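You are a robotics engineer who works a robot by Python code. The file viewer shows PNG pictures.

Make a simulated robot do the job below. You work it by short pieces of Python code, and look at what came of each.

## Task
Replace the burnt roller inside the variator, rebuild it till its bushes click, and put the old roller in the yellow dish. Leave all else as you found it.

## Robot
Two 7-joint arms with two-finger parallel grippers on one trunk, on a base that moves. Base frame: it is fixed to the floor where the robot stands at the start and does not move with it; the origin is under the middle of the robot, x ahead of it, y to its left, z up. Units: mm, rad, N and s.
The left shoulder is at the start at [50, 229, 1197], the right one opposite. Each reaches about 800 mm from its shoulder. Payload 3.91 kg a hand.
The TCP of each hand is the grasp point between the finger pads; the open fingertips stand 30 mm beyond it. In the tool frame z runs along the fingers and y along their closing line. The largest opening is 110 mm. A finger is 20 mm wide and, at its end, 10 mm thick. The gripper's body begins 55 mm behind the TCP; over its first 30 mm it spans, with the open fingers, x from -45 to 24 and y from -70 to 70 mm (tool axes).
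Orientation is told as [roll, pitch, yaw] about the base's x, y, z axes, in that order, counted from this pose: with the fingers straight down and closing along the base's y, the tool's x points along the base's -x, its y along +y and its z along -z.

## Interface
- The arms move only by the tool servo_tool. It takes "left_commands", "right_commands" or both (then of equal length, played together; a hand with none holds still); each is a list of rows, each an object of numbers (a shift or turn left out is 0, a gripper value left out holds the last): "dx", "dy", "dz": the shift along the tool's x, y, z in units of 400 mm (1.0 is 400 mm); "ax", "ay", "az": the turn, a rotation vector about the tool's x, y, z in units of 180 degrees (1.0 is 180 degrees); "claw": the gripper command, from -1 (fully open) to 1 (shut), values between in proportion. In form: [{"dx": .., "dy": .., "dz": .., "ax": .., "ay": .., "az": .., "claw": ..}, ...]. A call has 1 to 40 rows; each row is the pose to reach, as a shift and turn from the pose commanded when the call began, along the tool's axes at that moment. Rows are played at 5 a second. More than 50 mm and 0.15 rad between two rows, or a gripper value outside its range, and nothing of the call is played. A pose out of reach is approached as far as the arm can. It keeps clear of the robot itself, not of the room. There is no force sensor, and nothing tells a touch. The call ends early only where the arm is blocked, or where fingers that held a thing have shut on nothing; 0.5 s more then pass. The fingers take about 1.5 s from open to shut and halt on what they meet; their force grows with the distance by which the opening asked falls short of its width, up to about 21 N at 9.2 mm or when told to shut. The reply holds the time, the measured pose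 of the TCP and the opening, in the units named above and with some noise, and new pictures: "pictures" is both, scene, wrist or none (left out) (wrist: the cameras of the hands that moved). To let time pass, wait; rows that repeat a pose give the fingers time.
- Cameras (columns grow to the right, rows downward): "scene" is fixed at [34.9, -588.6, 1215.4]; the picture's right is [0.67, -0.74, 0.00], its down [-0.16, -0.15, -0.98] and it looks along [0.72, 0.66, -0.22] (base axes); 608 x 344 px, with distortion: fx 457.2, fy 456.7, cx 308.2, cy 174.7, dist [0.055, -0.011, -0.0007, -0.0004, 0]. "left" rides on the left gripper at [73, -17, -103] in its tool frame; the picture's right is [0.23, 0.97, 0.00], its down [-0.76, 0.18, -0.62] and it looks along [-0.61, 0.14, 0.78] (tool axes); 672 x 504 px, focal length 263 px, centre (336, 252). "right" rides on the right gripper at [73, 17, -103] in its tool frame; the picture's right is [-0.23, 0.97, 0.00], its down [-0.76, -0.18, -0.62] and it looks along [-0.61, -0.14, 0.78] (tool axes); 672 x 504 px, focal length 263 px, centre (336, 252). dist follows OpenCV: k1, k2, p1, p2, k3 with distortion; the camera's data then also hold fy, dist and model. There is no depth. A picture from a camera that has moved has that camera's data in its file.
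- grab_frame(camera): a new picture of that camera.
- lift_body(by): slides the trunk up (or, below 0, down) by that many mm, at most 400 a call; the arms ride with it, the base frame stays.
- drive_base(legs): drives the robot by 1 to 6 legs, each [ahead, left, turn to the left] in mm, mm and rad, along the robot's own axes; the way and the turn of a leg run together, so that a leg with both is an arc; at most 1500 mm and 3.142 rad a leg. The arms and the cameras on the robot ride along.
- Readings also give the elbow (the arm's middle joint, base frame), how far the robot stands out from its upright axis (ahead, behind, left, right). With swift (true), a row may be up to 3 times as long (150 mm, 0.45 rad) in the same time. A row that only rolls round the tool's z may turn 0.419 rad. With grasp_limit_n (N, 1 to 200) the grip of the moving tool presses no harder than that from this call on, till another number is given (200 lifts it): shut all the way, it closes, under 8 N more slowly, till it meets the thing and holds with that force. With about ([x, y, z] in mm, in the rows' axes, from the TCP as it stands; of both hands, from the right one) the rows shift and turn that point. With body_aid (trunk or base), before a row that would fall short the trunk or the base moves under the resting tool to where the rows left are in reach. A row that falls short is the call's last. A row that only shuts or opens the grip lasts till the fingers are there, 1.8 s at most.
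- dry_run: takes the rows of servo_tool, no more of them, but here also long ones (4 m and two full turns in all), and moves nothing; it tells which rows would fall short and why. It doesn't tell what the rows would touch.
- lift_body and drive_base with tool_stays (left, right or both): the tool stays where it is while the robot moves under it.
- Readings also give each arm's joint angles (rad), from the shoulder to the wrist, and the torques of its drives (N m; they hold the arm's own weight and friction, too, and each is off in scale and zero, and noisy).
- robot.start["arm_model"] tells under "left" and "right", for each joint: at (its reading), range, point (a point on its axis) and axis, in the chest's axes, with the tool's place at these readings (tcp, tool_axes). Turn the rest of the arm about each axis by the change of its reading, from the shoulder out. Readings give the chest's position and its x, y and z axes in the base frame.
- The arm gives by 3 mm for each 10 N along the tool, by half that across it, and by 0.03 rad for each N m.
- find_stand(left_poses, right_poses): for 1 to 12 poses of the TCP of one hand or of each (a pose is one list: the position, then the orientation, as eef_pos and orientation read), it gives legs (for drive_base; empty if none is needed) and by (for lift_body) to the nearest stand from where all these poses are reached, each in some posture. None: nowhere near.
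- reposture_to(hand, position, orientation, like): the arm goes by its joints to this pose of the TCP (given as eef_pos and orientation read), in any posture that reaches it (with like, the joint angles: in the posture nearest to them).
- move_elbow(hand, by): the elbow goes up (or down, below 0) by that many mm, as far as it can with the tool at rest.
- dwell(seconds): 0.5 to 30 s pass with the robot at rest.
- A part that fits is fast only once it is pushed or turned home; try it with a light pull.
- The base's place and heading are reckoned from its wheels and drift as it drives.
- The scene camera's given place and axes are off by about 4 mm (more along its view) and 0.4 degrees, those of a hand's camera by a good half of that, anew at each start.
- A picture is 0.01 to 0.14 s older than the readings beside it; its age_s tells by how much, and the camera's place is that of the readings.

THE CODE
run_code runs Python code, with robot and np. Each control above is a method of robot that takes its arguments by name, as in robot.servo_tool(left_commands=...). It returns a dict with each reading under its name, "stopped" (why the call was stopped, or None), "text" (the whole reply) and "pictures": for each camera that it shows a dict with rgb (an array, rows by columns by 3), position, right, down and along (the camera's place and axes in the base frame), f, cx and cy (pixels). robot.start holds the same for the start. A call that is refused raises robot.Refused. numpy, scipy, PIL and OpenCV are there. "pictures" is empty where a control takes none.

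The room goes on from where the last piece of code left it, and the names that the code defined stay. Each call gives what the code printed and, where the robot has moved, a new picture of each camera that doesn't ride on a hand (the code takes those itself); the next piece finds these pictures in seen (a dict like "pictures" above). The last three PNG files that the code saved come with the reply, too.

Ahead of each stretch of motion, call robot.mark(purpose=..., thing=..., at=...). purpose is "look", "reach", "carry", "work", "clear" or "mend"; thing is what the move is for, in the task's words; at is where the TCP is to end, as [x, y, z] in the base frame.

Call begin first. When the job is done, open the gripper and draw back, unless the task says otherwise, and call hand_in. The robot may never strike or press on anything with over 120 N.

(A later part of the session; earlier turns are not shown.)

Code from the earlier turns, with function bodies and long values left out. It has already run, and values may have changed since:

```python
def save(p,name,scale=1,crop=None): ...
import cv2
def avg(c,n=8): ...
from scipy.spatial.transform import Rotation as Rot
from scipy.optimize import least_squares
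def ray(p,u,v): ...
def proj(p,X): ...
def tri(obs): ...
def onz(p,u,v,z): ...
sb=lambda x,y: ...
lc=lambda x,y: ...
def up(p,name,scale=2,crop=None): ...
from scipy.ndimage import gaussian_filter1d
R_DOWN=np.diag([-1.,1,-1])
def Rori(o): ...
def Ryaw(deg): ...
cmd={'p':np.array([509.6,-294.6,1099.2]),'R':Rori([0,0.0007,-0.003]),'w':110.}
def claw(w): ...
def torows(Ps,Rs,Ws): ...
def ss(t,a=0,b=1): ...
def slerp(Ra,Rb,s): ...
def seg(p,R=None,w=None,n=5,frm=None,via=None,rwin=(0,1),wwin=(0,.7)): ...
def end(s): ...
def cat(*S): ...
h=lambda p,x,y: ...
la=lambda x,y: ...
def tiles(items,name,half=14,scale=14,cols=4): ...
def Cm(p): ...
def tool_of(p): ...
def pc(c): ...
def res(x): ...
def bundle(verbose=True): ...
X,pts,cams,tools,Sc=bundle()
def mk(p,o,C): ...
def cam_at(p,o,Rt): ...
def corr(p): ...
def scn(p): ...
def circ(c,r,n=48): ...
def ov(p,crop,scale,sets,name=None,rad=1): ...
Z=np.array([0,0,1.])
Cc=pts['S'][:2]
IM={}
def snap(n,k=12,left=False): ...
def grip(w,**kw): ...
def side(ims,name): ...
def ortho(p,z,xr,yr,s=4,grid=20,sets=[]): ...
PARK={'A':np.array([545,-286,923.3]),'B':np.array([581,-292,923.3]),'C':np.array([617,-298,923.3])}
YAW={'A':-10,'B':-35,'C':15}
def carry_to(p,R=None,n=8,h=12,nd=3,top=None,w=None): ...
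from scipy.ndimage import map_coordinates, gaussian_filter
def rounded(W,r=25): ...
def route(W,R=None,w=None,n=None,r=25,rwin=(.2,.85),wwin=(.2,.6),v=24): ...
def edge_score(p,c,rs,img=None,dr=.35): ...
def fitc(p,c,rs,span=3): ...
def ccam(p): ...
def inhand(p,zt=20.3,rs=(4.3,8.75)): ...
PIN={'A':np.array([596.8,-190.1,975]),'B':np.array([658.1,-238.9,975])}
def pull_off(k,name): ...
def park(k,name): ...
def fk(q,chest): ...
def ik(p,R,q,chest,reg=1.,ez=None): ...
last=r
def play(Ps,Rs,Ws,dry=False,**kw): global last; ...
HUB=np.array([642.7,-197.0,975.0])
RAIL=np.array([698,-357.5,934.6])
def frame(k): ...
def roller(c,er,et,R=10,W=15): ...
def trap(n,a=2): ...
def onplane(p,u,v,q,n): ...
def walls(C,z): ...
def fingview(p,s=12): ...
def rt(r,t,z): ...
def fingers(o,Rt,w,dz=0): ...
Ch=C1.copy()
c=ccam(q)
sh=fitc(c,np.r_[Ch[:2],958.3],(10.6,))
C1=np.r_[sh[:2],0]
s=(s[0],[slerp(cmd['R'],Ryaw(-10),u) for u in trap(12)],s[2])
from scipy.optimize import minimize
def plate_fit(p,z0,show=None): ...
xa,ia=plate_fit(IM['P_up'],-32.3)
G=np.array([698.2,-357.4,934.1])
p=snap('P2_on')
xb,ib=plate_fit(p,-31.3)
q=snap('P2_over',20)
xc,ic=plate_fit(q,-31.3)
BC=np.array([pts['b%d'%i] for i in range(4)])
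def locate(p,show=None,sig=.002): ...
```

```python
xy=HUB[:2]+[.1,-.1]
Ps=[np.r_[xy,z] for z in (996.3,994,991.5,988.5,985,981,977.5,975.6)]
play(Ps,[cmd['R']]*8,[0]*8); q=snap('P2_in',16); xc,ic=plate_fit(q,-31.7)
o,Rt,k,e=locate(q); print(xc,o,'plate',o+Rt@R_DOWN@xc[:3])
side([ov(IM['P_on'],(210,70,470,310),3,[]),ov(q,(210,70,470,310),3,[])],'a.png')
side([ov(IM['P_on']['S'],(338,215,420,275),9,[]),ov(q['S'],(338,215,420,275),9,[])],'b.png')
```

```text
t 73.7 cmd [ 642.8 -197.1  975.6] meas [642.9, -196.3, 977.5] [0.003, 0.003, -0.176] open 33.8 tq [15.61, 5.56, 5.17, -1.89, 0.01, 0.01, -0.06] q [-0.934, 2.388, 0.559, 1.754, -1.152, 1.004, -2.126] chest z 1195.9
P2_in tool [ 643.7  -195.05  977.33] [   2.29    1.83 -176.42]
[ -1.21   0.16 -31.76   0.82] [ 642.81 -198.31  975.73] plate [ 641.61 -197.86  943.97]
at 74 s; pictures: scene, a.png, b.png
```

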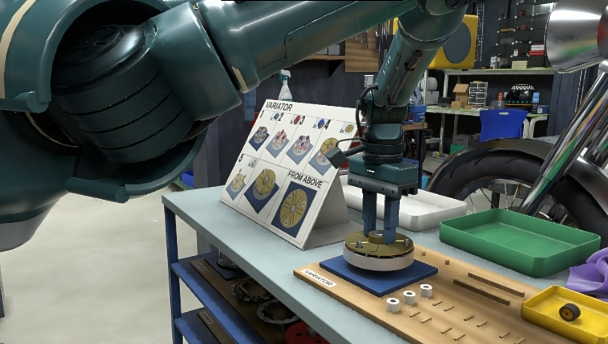

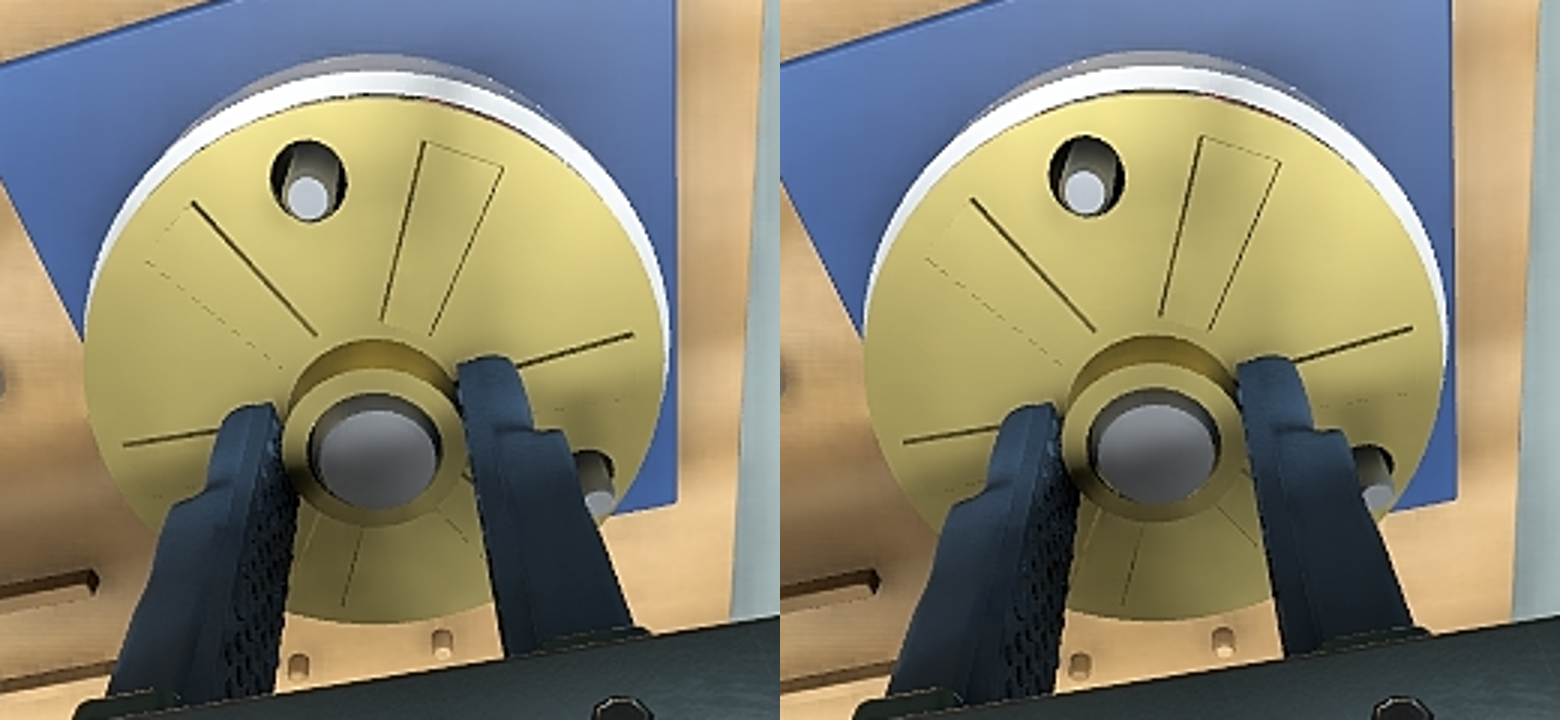

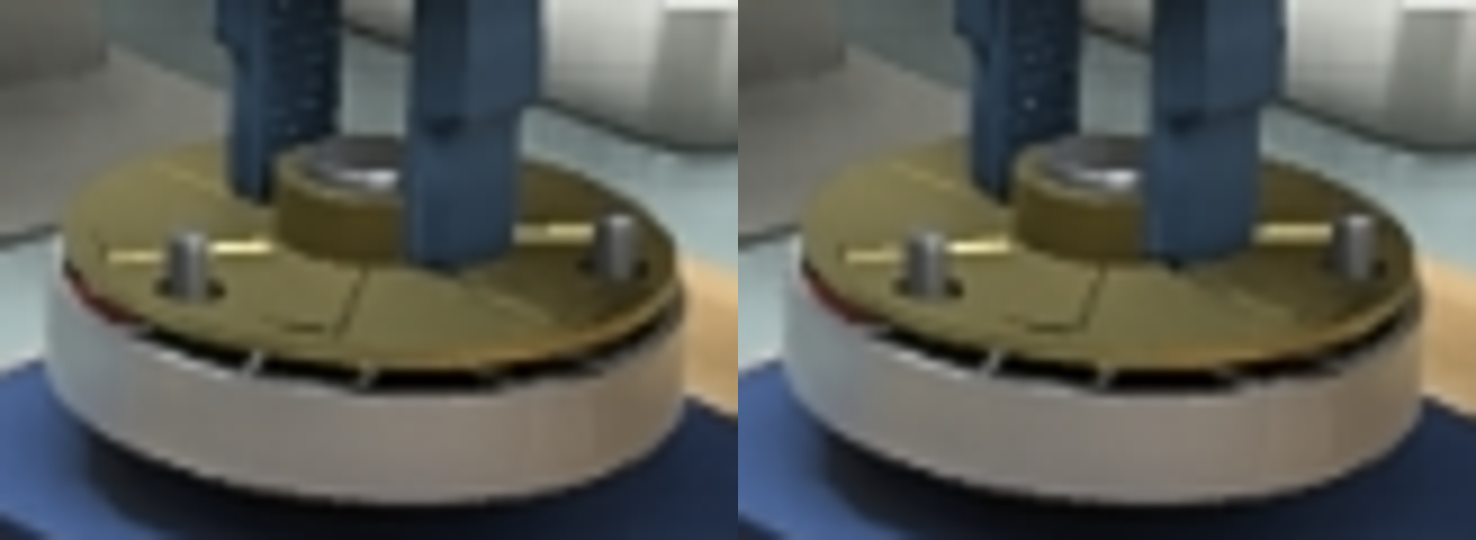

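```python
robot.mark(purpose='clear',thing='variator plate',at=(HUB+30*Z).tolist())
grip(44); q=snap('P2_rel'); xc,ic=plate_fit(q,-31.7); o,Rt,k,e=locate(q); print('plate',o+Rt@R_DOWN@xc[:3])
def to_park(k,name):
    P=PARK[k]; robot.mark(purpose='reach',thing=name,at=P.tolist())
    play(*route([np.r_[cmd['p'][:2],1005],np.r_[P[:2],1005],np.r_[P[:2],946]],Ryaw(-10),w=28,r=[16,40],wwin=(.35,.8))); p=snap(k+'2_hov'); c=ccam(p)
    b=fitc(c,np.r_[P[:2],904.7],(4.3,8.75),span=4); print(b)
    ov(c,(260,140,440,300),5,[circ(b,8.75),circ(b,4.3)],'c.png'); return b
b=to_park('C','third bush')
for n in ['A_on','B_on','C_on','A_up','B_up','C_up']:
    p=IM[n]; o,Rt,k,e=locate(p); c=cam_at(p,o,Rt); ih=inhand(p)
    print(n,o,k,round(e,2),'bush',o+Rt@R_DOWN@ih,'pin',fitc(c,pts[n[0]]-2*Z,(3.,),span=1.5))
```

```text
t 74.3 cmd [ 642.8 -197.1  975.6] meas [642.7, -196.2, 978.0] [0.003, 0.001, -0.176] open 43.7 tq [15.99, 4.36, 4.78, -1.38, 0.09, 0.08, -0.07] q [-0.932, 2.384, 0.557, 1.758, -1.154, 1.002, -2.124] chest z 1195.9
P2_rel tool [ 642.9  -196.15  976.52] [   1.53    3.43 -177.05]
plate [ 641.69 -197.78  944.17]
t 76.6 cmd [ 617. -298.  946.] meas [616.1, -296.9, 946.0] [0.005, 0.003, -0.176] open 29.3 tq [12.29, 8.83, 5.48, -1.19, 0.07, 0.01, -0.08] q [-0.827, 2.11, 0.377, 1.82, -1.299, 0.998, -2.279] chest z 1195.9
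C2_hov tool [ 616.49 -296.42  944.92] [   3.35    4.49 -178.25]
[ 617.8 -298.6  904.7]
A_on [ 597.05 -190.22  975.18] 99 0.1 bush [ 597.6  -190.18  954.88] pin [ 596.74 -190.22  953.95]
B_on [ 657.71 -239.91  974.43] 48 0.09 bush [ 658.11 -240.28  954.14] pin [ 657.46 -239.08  953.95]
C_on [ 671.32 -162.72  974.51] 22 0.08 bush [ 671.37 -162.61  954.21] pin [ 670.09 -162.76  953.95]
A_up [ 596.78 -191.01 1007.6 ] 103 0.12 bush [ 597.22 -191.08  987.3 ] pin [ 596.84 -189.92  953.95]
B_up [ 657.03 -239.33 1008.28] 55 0.07 bush [ 657.37 -239.66  987.98] pin [ 656.56 -239.98  953.95]
C_up [ 670.16 -163.03 1007.05] 35 0.2 bush [ 670.14 -162.94  986.75] pin [ 668.99 -161.76  953.95]
at 77 s; pictures: scene, c.png
```

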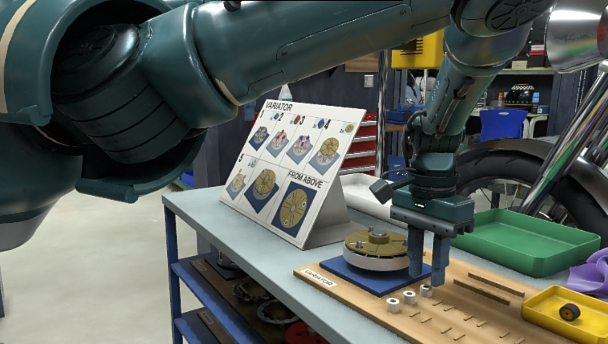

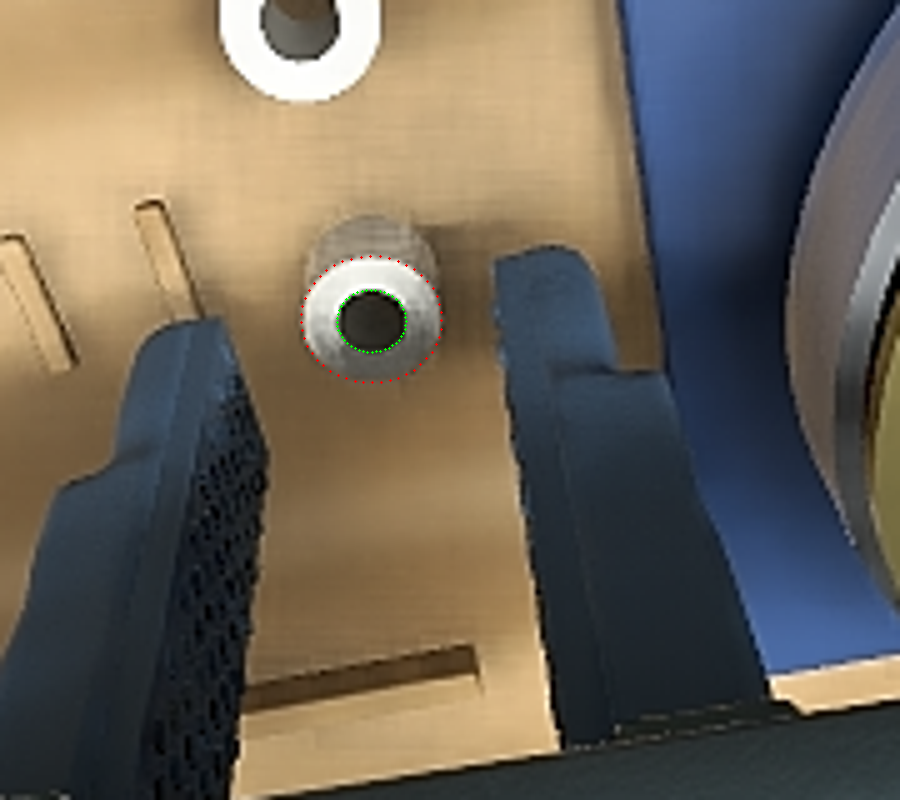

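```python
PLC=np.array([641.65,-197.8,0])
def locate2(p,show=None,sig=.002,tops={},plc=None):
    """hand pose in the map from blue base edges, shaft top, plate rim and the other pins or bushes"""
    plc=PLC if plc is None else plc
    oi,Ri,_,_=locate(p); o0,R0_=tool_of(p); o0=o0+[-.3,-2,-.6]
    rgb=gaussian_filter(p['rgb'].astype(float),(.6,.6,0)); x=np.r_[oi-o0,Rot.from_matrix(Ri@R0_.T).as_rotvec()]
    pose=lambda x:(o0+x[:3],Rot.from_rotvec(x[3:]).as_matrix()@R0_)
    gold=lambda v: v[0]>1.25*v[2] and .85<v[1]/v[0]<1.06
    for it in range(3):
        c=cam_at(p,*pose(x)); cand=[]
        for i in range(4):
            a,b=BC[i],BC[(i+1)%4]; out=(a+b)/2-BC.mean(0); out/=np.linalg.norm(out); dz=-7.3 if (c['position']-a)@out>0 else 0
            cand+=[(a+(b-a)*s+dz*Z,out,'blue',6) for s in np.linspace(.04,.96,50)]
        for a in np.linspace(0,2*np.pi,48,endpoint=False):
            e=np.array([np.cos(a),np.sin(a),0]); cand.append((pts['S']+10.6*e,e,'shaft',2.2))
        for a in np.linspace(0,2*np.pi,120,endpoint=False):
            e=np.array([np.cos(a),np.sin(a),0]); q=plc+55.2*e+944*Z
            if (c['position']-q)@e<0: cand.append((q,e,'rim',4))
        Q=[];U=[];N=[]
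        for q,out,kind,h_ in cand:
            u,u2,u3=proj(c,[q,q+np.cross(Z,out)*.1,q+out]); t=(u2-u)/np.linalg.norm(u2-u); n=np.array([-t[1],t[0]]); n*=np.sign(n@(u3-u))
            if not(9<u[0]<662 and 9<u[1]<494): continue
            k=np.arange(-h_,h_+.01,.1); L=u+np.outer(k,n); pr=np.stack([map_coordinates(rgb[...,j],[L[:,1],L[:,0]],order=3,prefilter=False) for j in range(3)],1)
            blue=lambda v: v[2]>1.5*v[0] and v[2]>1.42*v[1]
            wood=lambda v: v[0]>1.25*v[2] and v[0]>1.14*v[1]
            if kind=='blue':
                if not(blue(pr[0]) and wood(pr[-1])): continue
                g=np.gradient(pr[:,0])
            elif kind=='rim':
                if not(gold(pr[0]) and blue(pr[-1])): continue
                g=-np.gradient(pr[:,0])
            else:
                if not(.8<pr[0,0]/pr[0,2]<1.1 and pr[0,2]>1.2*pr[-1,2] and pr[-1,2]<1.25*pr[-1,0]): continue
                g=-np.gradient(pr[:,2])
            j=np.argmax(g); Q.append(q);U.append(L[j]);N.append(n)
        Q,U,N=map(np.array,(Q,U,N))
        f=lambda x: np.r_[np.sum((proj(cam_at(p,*pose(x)),Q)-U)*N,1)/.5,x[:3]/1.2,x[3:]/sig]
        so=least_squares(f,x,loss='soft_l1',x_scale=[1,1,1,.003,.003,.003]); x=so.x
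    if show: ov(cam_at(p,*pose(x)),(100,0,600,330),2.5,[Q],show)
    return pose(x)+(len(Q),np.std(so.fun[:-6])*.5)
REF={}
for n in ['A_on','B_on','C_on']:
    p=IM[n]; o,Rt,k,e=locate2(p,'b.png',plc=np.array([641.4,-197.6,0])); c=cam_at(p,o,Rt)
    REF[n[0]]=fitc(c,pts[n[0]],(4.3,8.75)); print(n,o,k,round(e,2),'bush',REF[n[0]],REF[n[0]]-pts[n[0]])
ZT={}
def fetch(k,name,b):
    G=np.r_[b[:2],926.4]
    play(*seg(G,n=3,via=[G+10*Z]))
    robot.mark(purpose='carry',thing=name,at=(PIN[k]+2*Z).tolist())
    grip(0); p=snap(k+'2_got'); assert 14<last['right_opening']<19
    H=PIN[k][:2]
    play(*route([np.r_[G[:2],1008],np.r_[H,1008],np.r_[H,992]],Ryaw(YAW[k]),r=[38,16],rwin=(.2,.9))); q=snap(k+'2_over',16)
    side([ov(IM[k+'_rel'],(200,60,520,290),2.3,[]),ov(p,(200,60,520,290),2.3,[])],'a.png')
    return q
def where(p,k,zt,show=None):
    o,Rt,n,e=locate2(p,show); ih=inhand(p,zt); w=o+Rt@R_DOWN@ih
    print('hand',o,'n',n,round(e,2),'inhand',ih,'bush-seat',w-REF[k]); return w-REF[k]
q=fetch('C','third bush',b); d=where(q,'C',20.9,'c.png')
for n in ['C_down','C_rel','C2_got']:
    rd=IM[n]['rd']; print(n,locate(IM[n])[0],locate(IM[n])[2],fk(np.array(rd['right_joint angles']),np.array(rd['chest position']))[0][2])
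```

```text
A_on [ 597.25 -189.4   975.08] 119 0.45 bush [ 597.04 -189.22  955.95] [0.2 0.7 0. ]
B_on [ 657.27 -239.88  974.56] 88 0.21 bush [ 657.06 -239.48  955.95] [-0.1  0.2  0. ]
C_on [ 670.47 -162.77  974.7 ] 66 0.5 bush [ 669.69 -162.66  955.95] [-0.4 -0.1  0. ]
t 77.5 cmd [ 617.8 -298.6  926.4] meas [617.0, -298.3, 928.1] [0.005, 0.003, -0.176] open 29.3 tq [12.31, 8.23, 5.03, -1.08, 0.1, 0.0, -0.08] q [-0.887, 2.122, 0.379, 1.799, -1.311, 0.948, -2.278] chest z 1195.9
t 78.3 cmd [ 617.8 -298.6  926.4] meas [617.0, -298.3, 927.9] [0.005, 0.003, -0.176] open 15.9 tq [13.05, 7.46, 4.92, -0.91, 0.06, 0.08, -0.07] q [-0.888, 2.122, 0.379, 1.799, -1.311, 0.946, -2.278] chest z 1195.9
C2_got tool [ 617.23 -298.61  927.2 ] [   2.54    2.18 -177.71]
t 81.0 cmd [ 670.6 -160.9  992. ] meas [670.9, -161.3, 994.8] [0.001, -0.004, 0.262] open 15.9 tq [17.13, 3.04, 4.89, -1.68, 0.05, 0.09, -0.06] q [-1.007, 2.478, 0.672, 1.62, -1.103, 1.07, -2.569] chest z 1198.3
C2_over tool [ 671.33 -160.92  993.04] [  1.17  -3.59 261.78]
hand [ 671.   -163.94  991.4 ] n 79 0.55 inhand [ -1.7   0.2 -20.9] bush-seat [-0.18 -1.54 14.53]
C_down [ 616.2  -300.69  925.76] 80 926.442721693859
C_rel [ 616.04 -299.97  924.85] 56 926.1935450122985
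C2_got [ 616.63 -300.86  926.96] 78 927.0318683444953
at 81 s; pictures: scene, b.png, a.png, c.png
```

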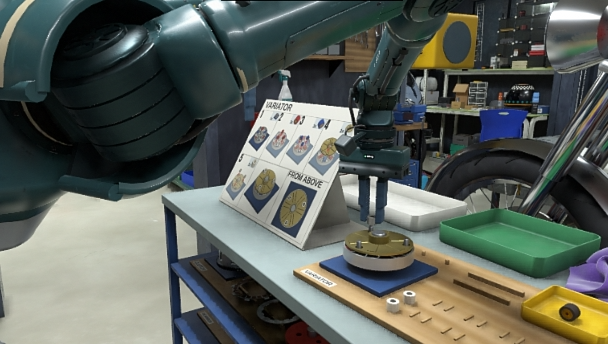

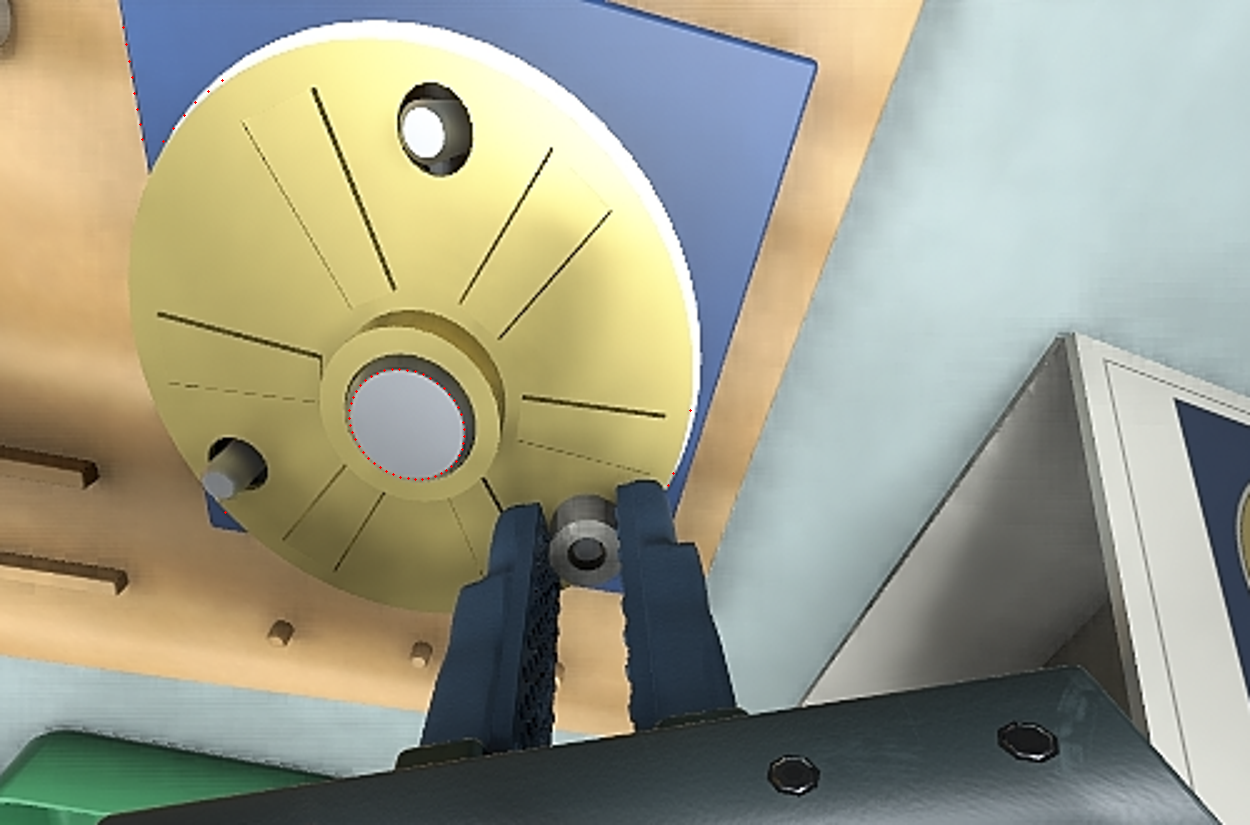

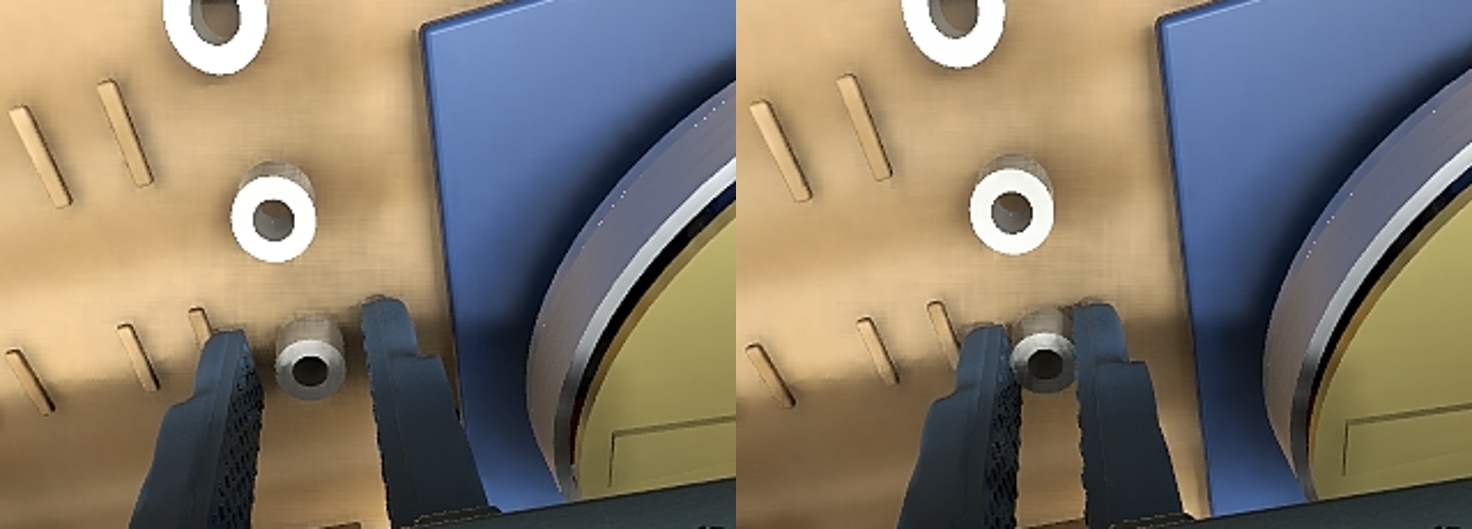

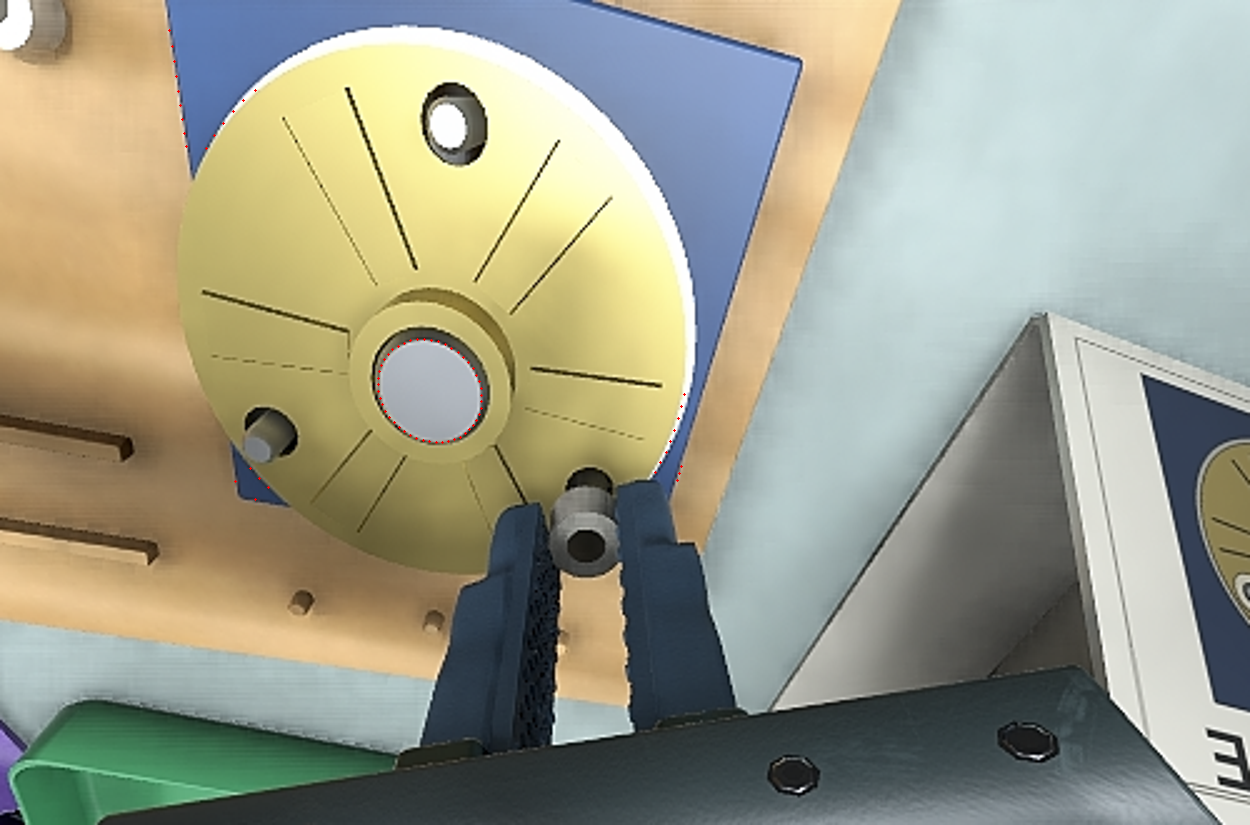

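```python
def finger_mask(p):
    w=p['rd']['right_opening']; ct=cam_at(p,np.zeros(3),np.eye(3)); m=np.zeros(p['rgb'].shape[:2],np.uint8)
    for sg in (1,-1):
        Q=[[x,sg*(w/2+y),z] for x in (-10,10) for y,z in ((0,30),(12,30),(16,2),(0,-55),(24,-55))]
        cv2.fillConvexPoly(m,cv2.convexHull(proj(ct,np.array(Q,float)).astype(np.int32)),1)
    cv2.fillConvexPoly(m,np.array([[135,325],[535,262],[600,330],[672,504],[0,504]],np.int32),1)
    return cv2.dilate(m,np.ones((13,13),np.uint8))
def locate2(p,show=None,sig=.002,pins='',plc=None):
    plc=PLC if plc is None else plc
    o0,R0_=tool_of(p); o0=o0+[-.3,-2,-.6]; sh=fitc(cam_at(p,o0,R0_),pts['S'],(10.6,),span=2.5)
    rgb=gaussian_filter(p['rgb'].astype(float),(.5,.5,0)); x=np.r_[pts['S']-sh,0,0,0]; fm=finger_mask(p)
    pose=lambda x:(o0+x[:3],Rot.from_rotvec(x[3:]).as_matrix()@R0_)
    gold=lambda v: v[0]>1.25*v[2] and .85<v[1]/v[0]<1.06
    blue=lambda v: v[2]>1.25*v[0] and v[2]>1.15*v[1]
    wood=lambda v: v[0]>1.2*v[2] and v[0]>1.1*v[1]
    for it in range(4):
        c=cam_at(p,*pose(x)); cand=[]
        for i in range(4):
            a,b=BC[i],BC[(i+1)%4]; out=(a+b)/2-BC.mean(0); out/=np.linalg.norm(out); dz=-7.3 if (c['position']-a)@out>0 else 0
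            cand+=[(a+(b-a)*s+dz*Z,out,'blue',6) for s in np.linspace(.04,.96,50)]
        for a in np.linspace(0,2*np.pi,48,endpoint=False):
            e=np.array([np.cos(a),np.sin(a),0]); q=pts['S']+10.6*e; v=c['position']-q
            if v@e/v[2]>-.3: cand.append((q,e,'shaft',2.2))
        for a in np.linspace(0,2*np.pi,120,endpoint=False):
            e=np.array([np.cos(a),np.sin(a),0]); q=plc+55.2*e+944*Z; v=c['position']-q
            if v@e/v[2]<-.6: cand.append((q,e,'rim',4))
        Q=[];U=[];N=[]
        for q,out,kind,h_ in cand:
            u,u2,u3=proj(c,[q,q+np.cross(Z,out)*.1,q+out]); t=(u2-u)/np.linalg.norm(u2-u); n=np.array([-t[1],t[0]]); n*=np.sign(n@(u3-u))
            if not(9<u[0]<662 and 9<u[1]<494) or fm[int(u[1]),int(u[0])]: continue
            k=np.arange(-h_,h_+.01,.1); L=u+np.outer(k,n); pr=np.stack([map_coordinates(rgb[...,j],[L[:,1],L[:,0]],order=3,prefilter=False) for j in range(3)],1)
            if kind=='blue':
                if not(blue(pr[0]) and wood(pr[-1])): continue
                g=np.gradient(pr[:,0])
            elif kind=='rim':
                if not(gold(pr[0]) and blue(pr[-1])): continue
                g=-np.gradient(pr[:,0])
            else:
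                if not(.8<pr[0,0]/pr[0,2]<1.1 and pr[0,2]>1.2*pr[-1,2]): continue
                g=-np.gradient(pr[:,2])
            j=np.argmax(g); Q.append(q);U.append(L[j]);N.append(n)
        if it>1:
            for k in pins:
                u=proj(c,pts[k]-2*Z)[0]
                if not(9<u[0]<662 and 9<u[1]<494) or fm[int(u[1]),int(u[0])]: continue
                u=proj(c,fitc(c,pts[k]-2*Z,(3.,),span=.5))[0]
                for n in ([2,0],[0,2]): Q.append(pts[k]-2*Z);U.append(u);N.append(n)
        Q,U,N=map(np.array,(Q,U,N))
        f=lambda x: np.r_[np.sum((proj(cam_at(p,*pose(x)),Q)-U)*N,1)/.5,x[:3]/1.5,x[3:]/sig]
        so=least_squares(f,x,loss='soft_l1',x_scale=[1,1,1,.003,.003,.003]); x=so.x
    if show: ov(cam_at(p,*pose(x)),(100,0,600,330),2.5,[Q],show)
    return pose(x)+(len(Q),np.std(so.fun[:-6])*.5)
for n,pn in [('A_on',''),('B_on','A'),('C_on','AB')]:
    p=IM[n]; o,Rt,k,e=locate2(p,'b.png',pins=pn,plc=np.array([641.4,-197.6,0])); c=cam_at(p,o,Rt)
    REF[n[0]]=fitc(c,pts[n[0]],(4.3,8.75)); print(n,o,k,round(e,2),'bush',REF[n[0]],REF[n[0]]-pts[n[0]])
OTHER={'A':'','B':'A','C':'AB'}
def where(p,k,zt,show=None):
    o,Rt,n,e=locate2(p,show,pins=OTHER[k]); ih=inhand(p,zt); w=o+Rt@R_DOWN@ih
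    print('hand',o,Rot.from_matrix(Rt@R_DOWN).as_euler('xyz')*1e3,'n',n,round(e,2),'inhand',ih,'bush-seat',w-REF[k]); return w-REF[k]
d=where(IM['C2_over'],'C',20.7,'c.png')
```

```text
A_on [ 597.26 -189.31  975.07] 112 0.31 bush [ 597.04 -189.12  955.95] [0.2 0.8 0. ]
B_on [ 657.17 -239.82  974.57] 91 0.16 bush [ 656.96 -239.48  955.95] [-0.2  0.2  0. ]
C_on [ 670.16 -162.63  975.35] 78 0.2 bush [ 669.79 -162.56  955.95] [-0.3  0.   0. ]
hand [ 670.6  -163.84  992.65] [ -1.55 -10.72 258.15] n 88 0.34 inhand [ -1.8   0.2 -20.7] bush-seat [-0.75 -1.52 15.99]
at 81 s; pictures: b.png, c.png
```

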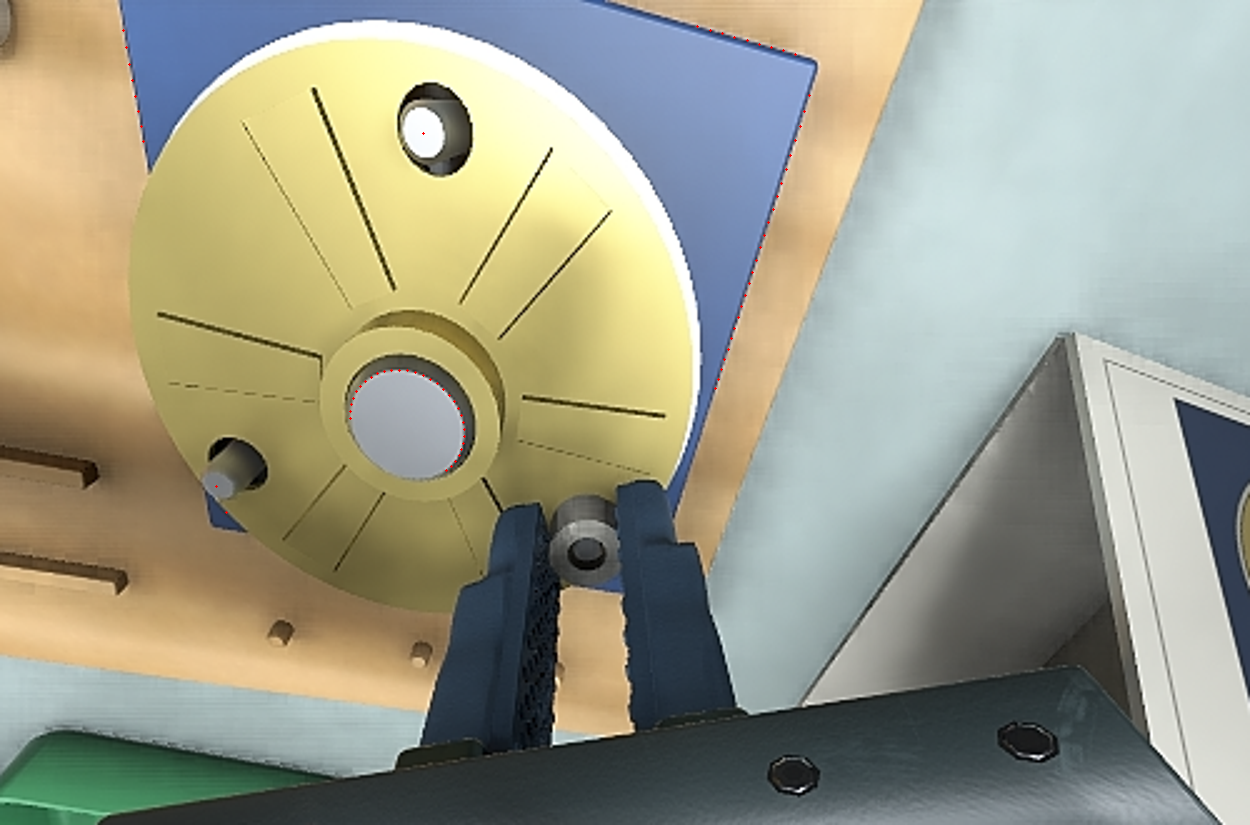

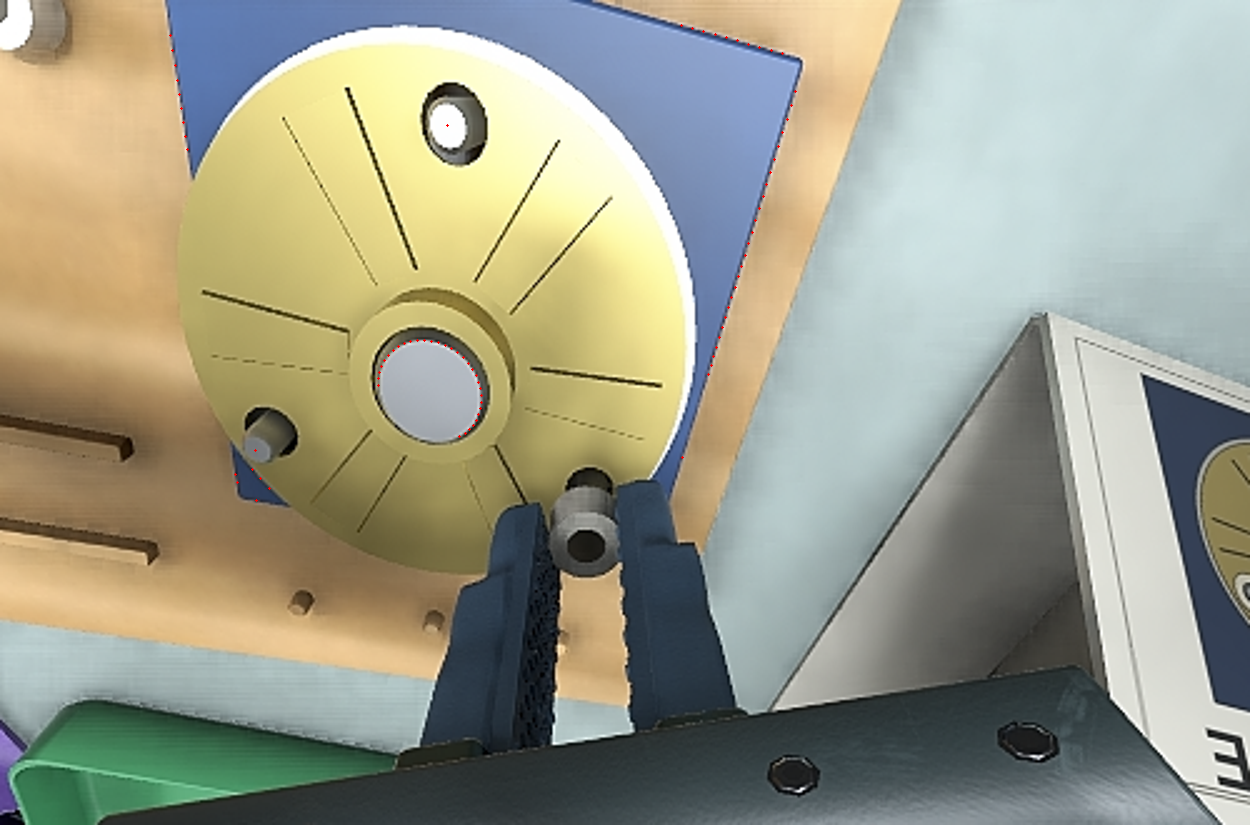

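```python
OTHER['C']='A'
d=where(IM['C2_over'],'C',20.7)
XY={}
XY['C']=cmd['p'][:2]+[.8,1.4]
def down(k,zs,w=0,**kw): return play([np.r_[XY[k],z] for z in zs],[cmd['R']]*len(zs),[w]*len(zs),**kw)
down('C',[991,988.5,985.5,982]); q=snap('C2_start'); d=where(q,'C',20.7)
side([ov(IM['C2_over'],(280,160,400,290),4,[]),ov(q,(280,160,400,290),4,[]),ov(IM['C_on'],(280,160,400,290),4,[])],'a.png')
```

```text
hand [ 670.69 -163.85  992.47] [ -1.31  -9.47 257.64] n 86 0.26 inhand [ -1.8   0.2 -20.7] bush-seat [-0.69 -1.53 15.81]
t 82.1 cmd [ 671.4 -159.5  982. ] meas [672.3, -159.2, 983.5] [0.001, -0.004, 0.262] open 15.9 tq [16.83, 3.36, 5.09, -1.76, 0.07, -0.05, -0.07] q [-1.03, 2.489, 0.668, 1.614, -1.108, 1.049, -2.562] chest z 1198.3
C2_start tool [ 671.56 -159.3   983.79] [ -0.27  -2.49 260.48]
hand [ 670.93 -161.8   982.83] [ -2.62 -10.22 258.3 ] n 78 0.39 inhand [ -1.8   0.2 -20.7] bush-seat [-0.43  0.49  6.17]
at 82 s; pictures: scene, a.png
```

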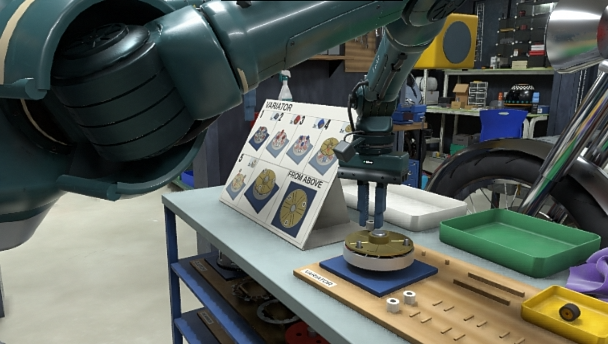

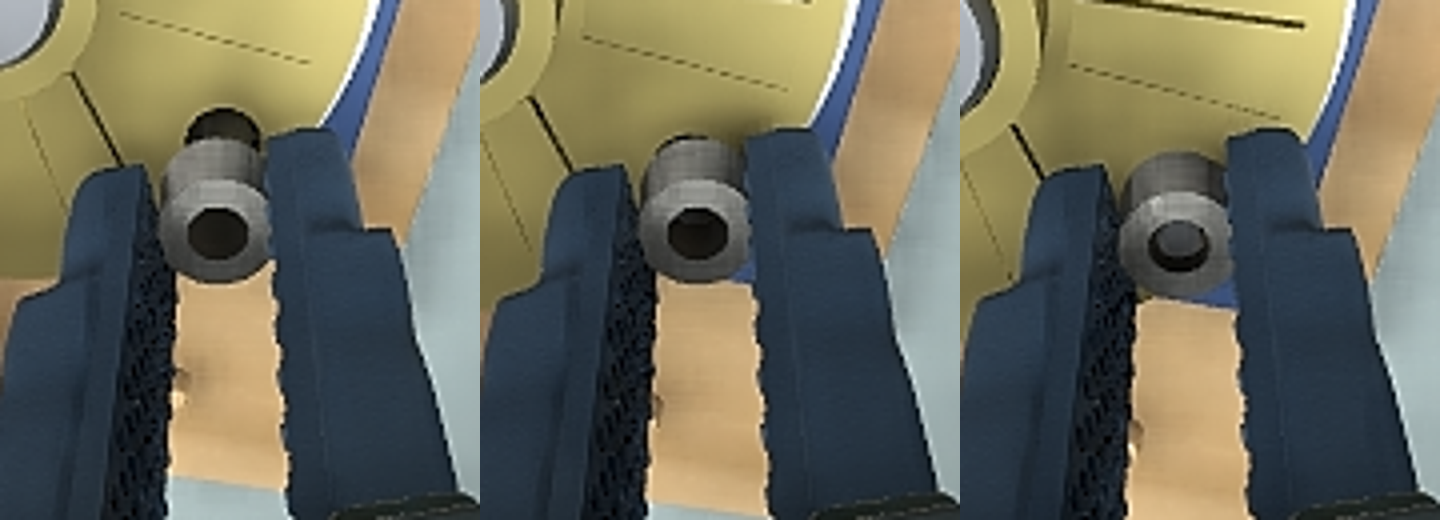

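```python
XY['C']=XY['C']+[.2,-.3]
robot.mark(purpose='work',thing='third bush',at=[*XY['C'],976])
down('C',[979,976,973,970.5,970.5]); q=snap('C2_press',16); d=where(q,'C',20.7)
def zoom(p,g=1.): 
    a=dict(p); a['rgb']=(255*(p['rgb']/255.)**.6).astype(np.uint8); return ov(a,(310,190,360,245),10,[])
side([zoom(IM['C2_start']),zoom(q),zoom(IM['C_on'])],'a.png')
side([ov(q['S'],(350,205,400,250),14,[]),ov(IM['C_on']['S'],(350,205,400,250),14,[])],'b.png')
```

```text
t 83.2 cmd [ 671.6 -159.8  970.5] meas [671.7, -160.4, 978.5] [-0.001, -0.005, 0.259] open 15.9 tq [11.15, 3.71, 2.4, -0.41, 0.02, -0.63, -0.07] q [-1.044, 2.492, 0.665, 1.607, -1.114, 1.037, -2.56] chest z 1199.0
C2_press tool [ 670.99 -161.33  977.06] [  0.88  -5.02 257.61]
hand [ 671.09 -162.35  977.31] [ -1.5   -9.35 254.66] n 74 0.35 inhand [ -1.7   0.2 -20.7] bush-seat [-0.2  -0.01  0.65]
at 83 s; pictures: scene, a.png, b.png
```

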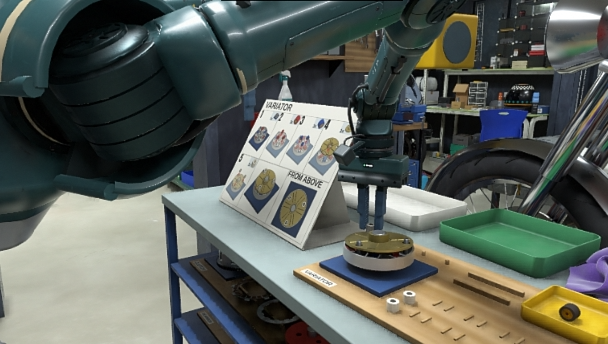

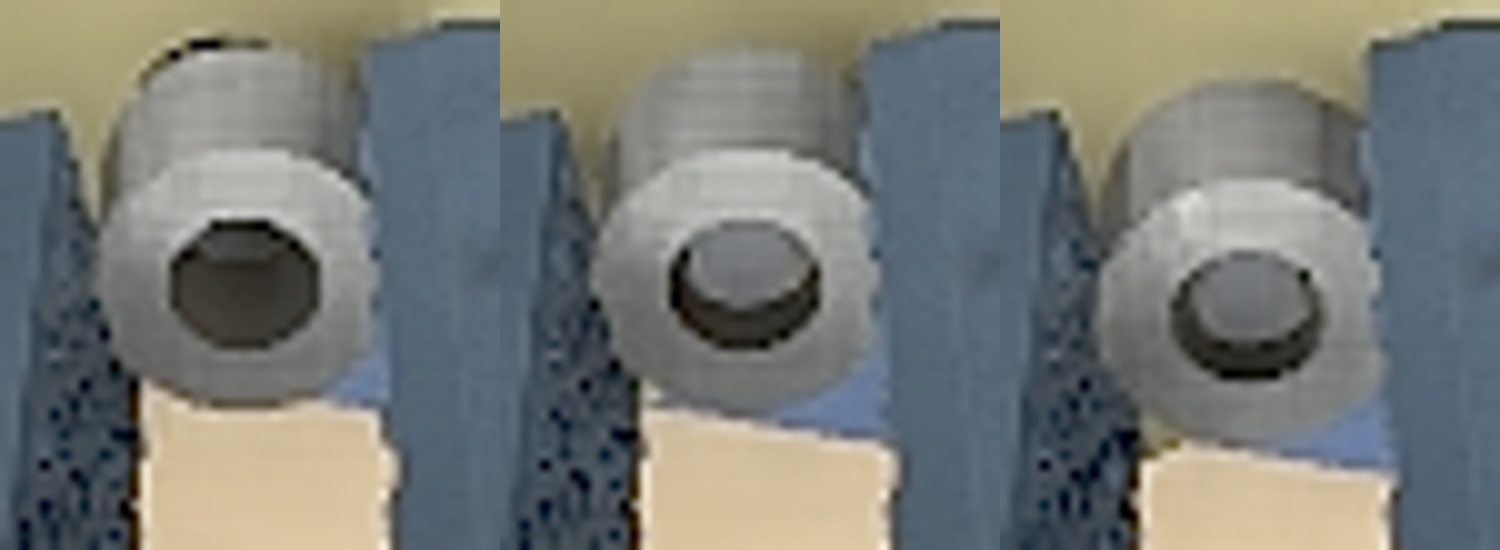

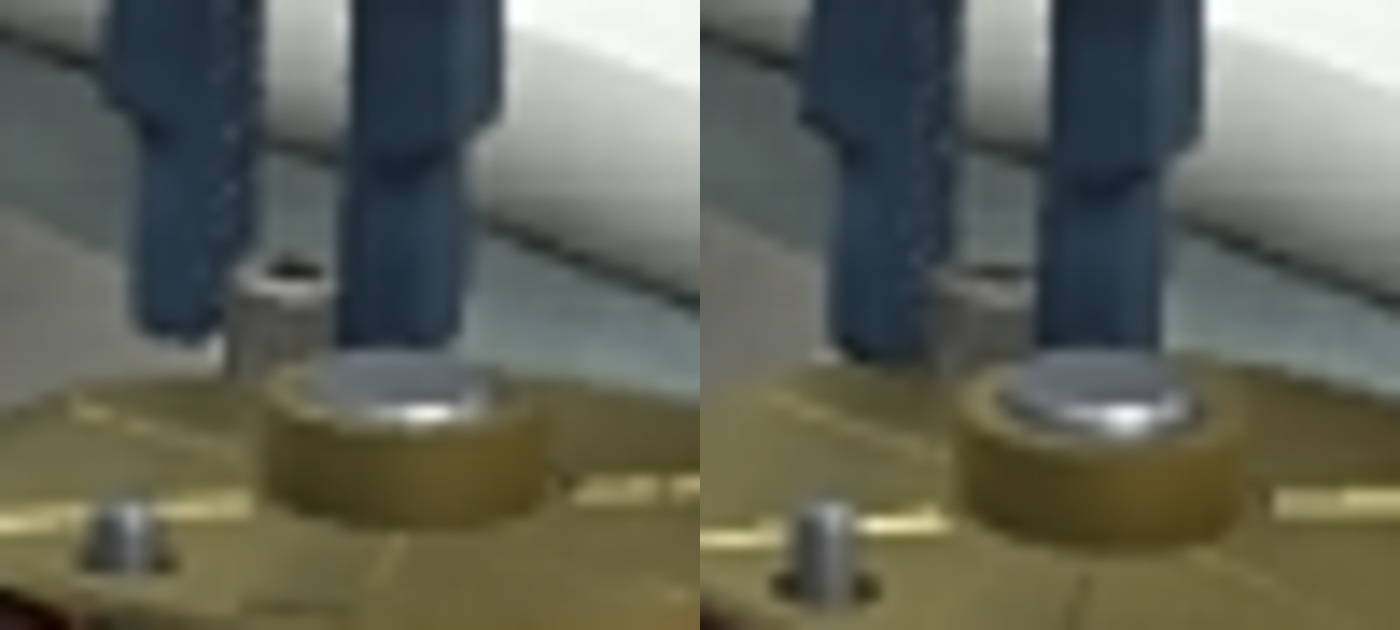

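```python
print(last['text'])
q2=snap('C2_press2',16)
side([ov(q2['S'],(335,210,425,280),8.5,[]),ov(IM['C2_start']['S'],(335,210,425,280),8.5,[])],'a.png')
side([ov(q2,(130,0,410,260),2.8,[]),ov(IM['C_on'],(130,0,410,260),2.8,[])],'b.png')
ov(avg('scene',20),(335,210,425,280),14,[],'c.png')
```

```text
clock: 83.2
left_eef_pos: [623.9, 179.6, 1150.7]
left_orientation: [0.0, 0.0, 0.201]
left_opening: 110.0
left_joint angles: [1.906, 0.319, -1.641, 1.26, -1.278, 1.702, -2.192]
left_joint torques: [14.81, 1.53, 4.24, -1.66, 0.0, 0.0, -0.13]
left_elbow: [397.8, 367.7, 1295.3]
right_eef_pos: [671.7, -160.4, 978.5]
right_orientation: [-0.001, -0.005, 0.259]
right_opening: 15.9
right_joint angles: [-1.044, 2.492, 0.665, 1.607, -1.114, 1.037, -2.56]
right_joint torques: [11.15, 3.71, 2.4, -0.41, 0.02, -0.63, -0.07]
right_elbow: [483.1, -345.5, 1314.6]
right joints allow a turn about the tool's z of: [5.585, -0.349]
trunk travel left (down, up): [-417.0, 86.0]
robot x, y, heading: [129.8, -0.3, 0.196]
stands out: [569.0, 295.0, 372.0, 481.0]
chest position: [127.8, 0.3, 1199.0]
chest axes: [[0.9801, 0.1986, 0.0013], [-0.1986, 0.9801, -0.0002], [-0.0013, 0.0, 1.0]]
C2_press2 tool [ 670.99 -161.33  977.06] [  0.88  -5.02 257.61]
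at 83 s; pictures: a.png, b.png, c.png
```

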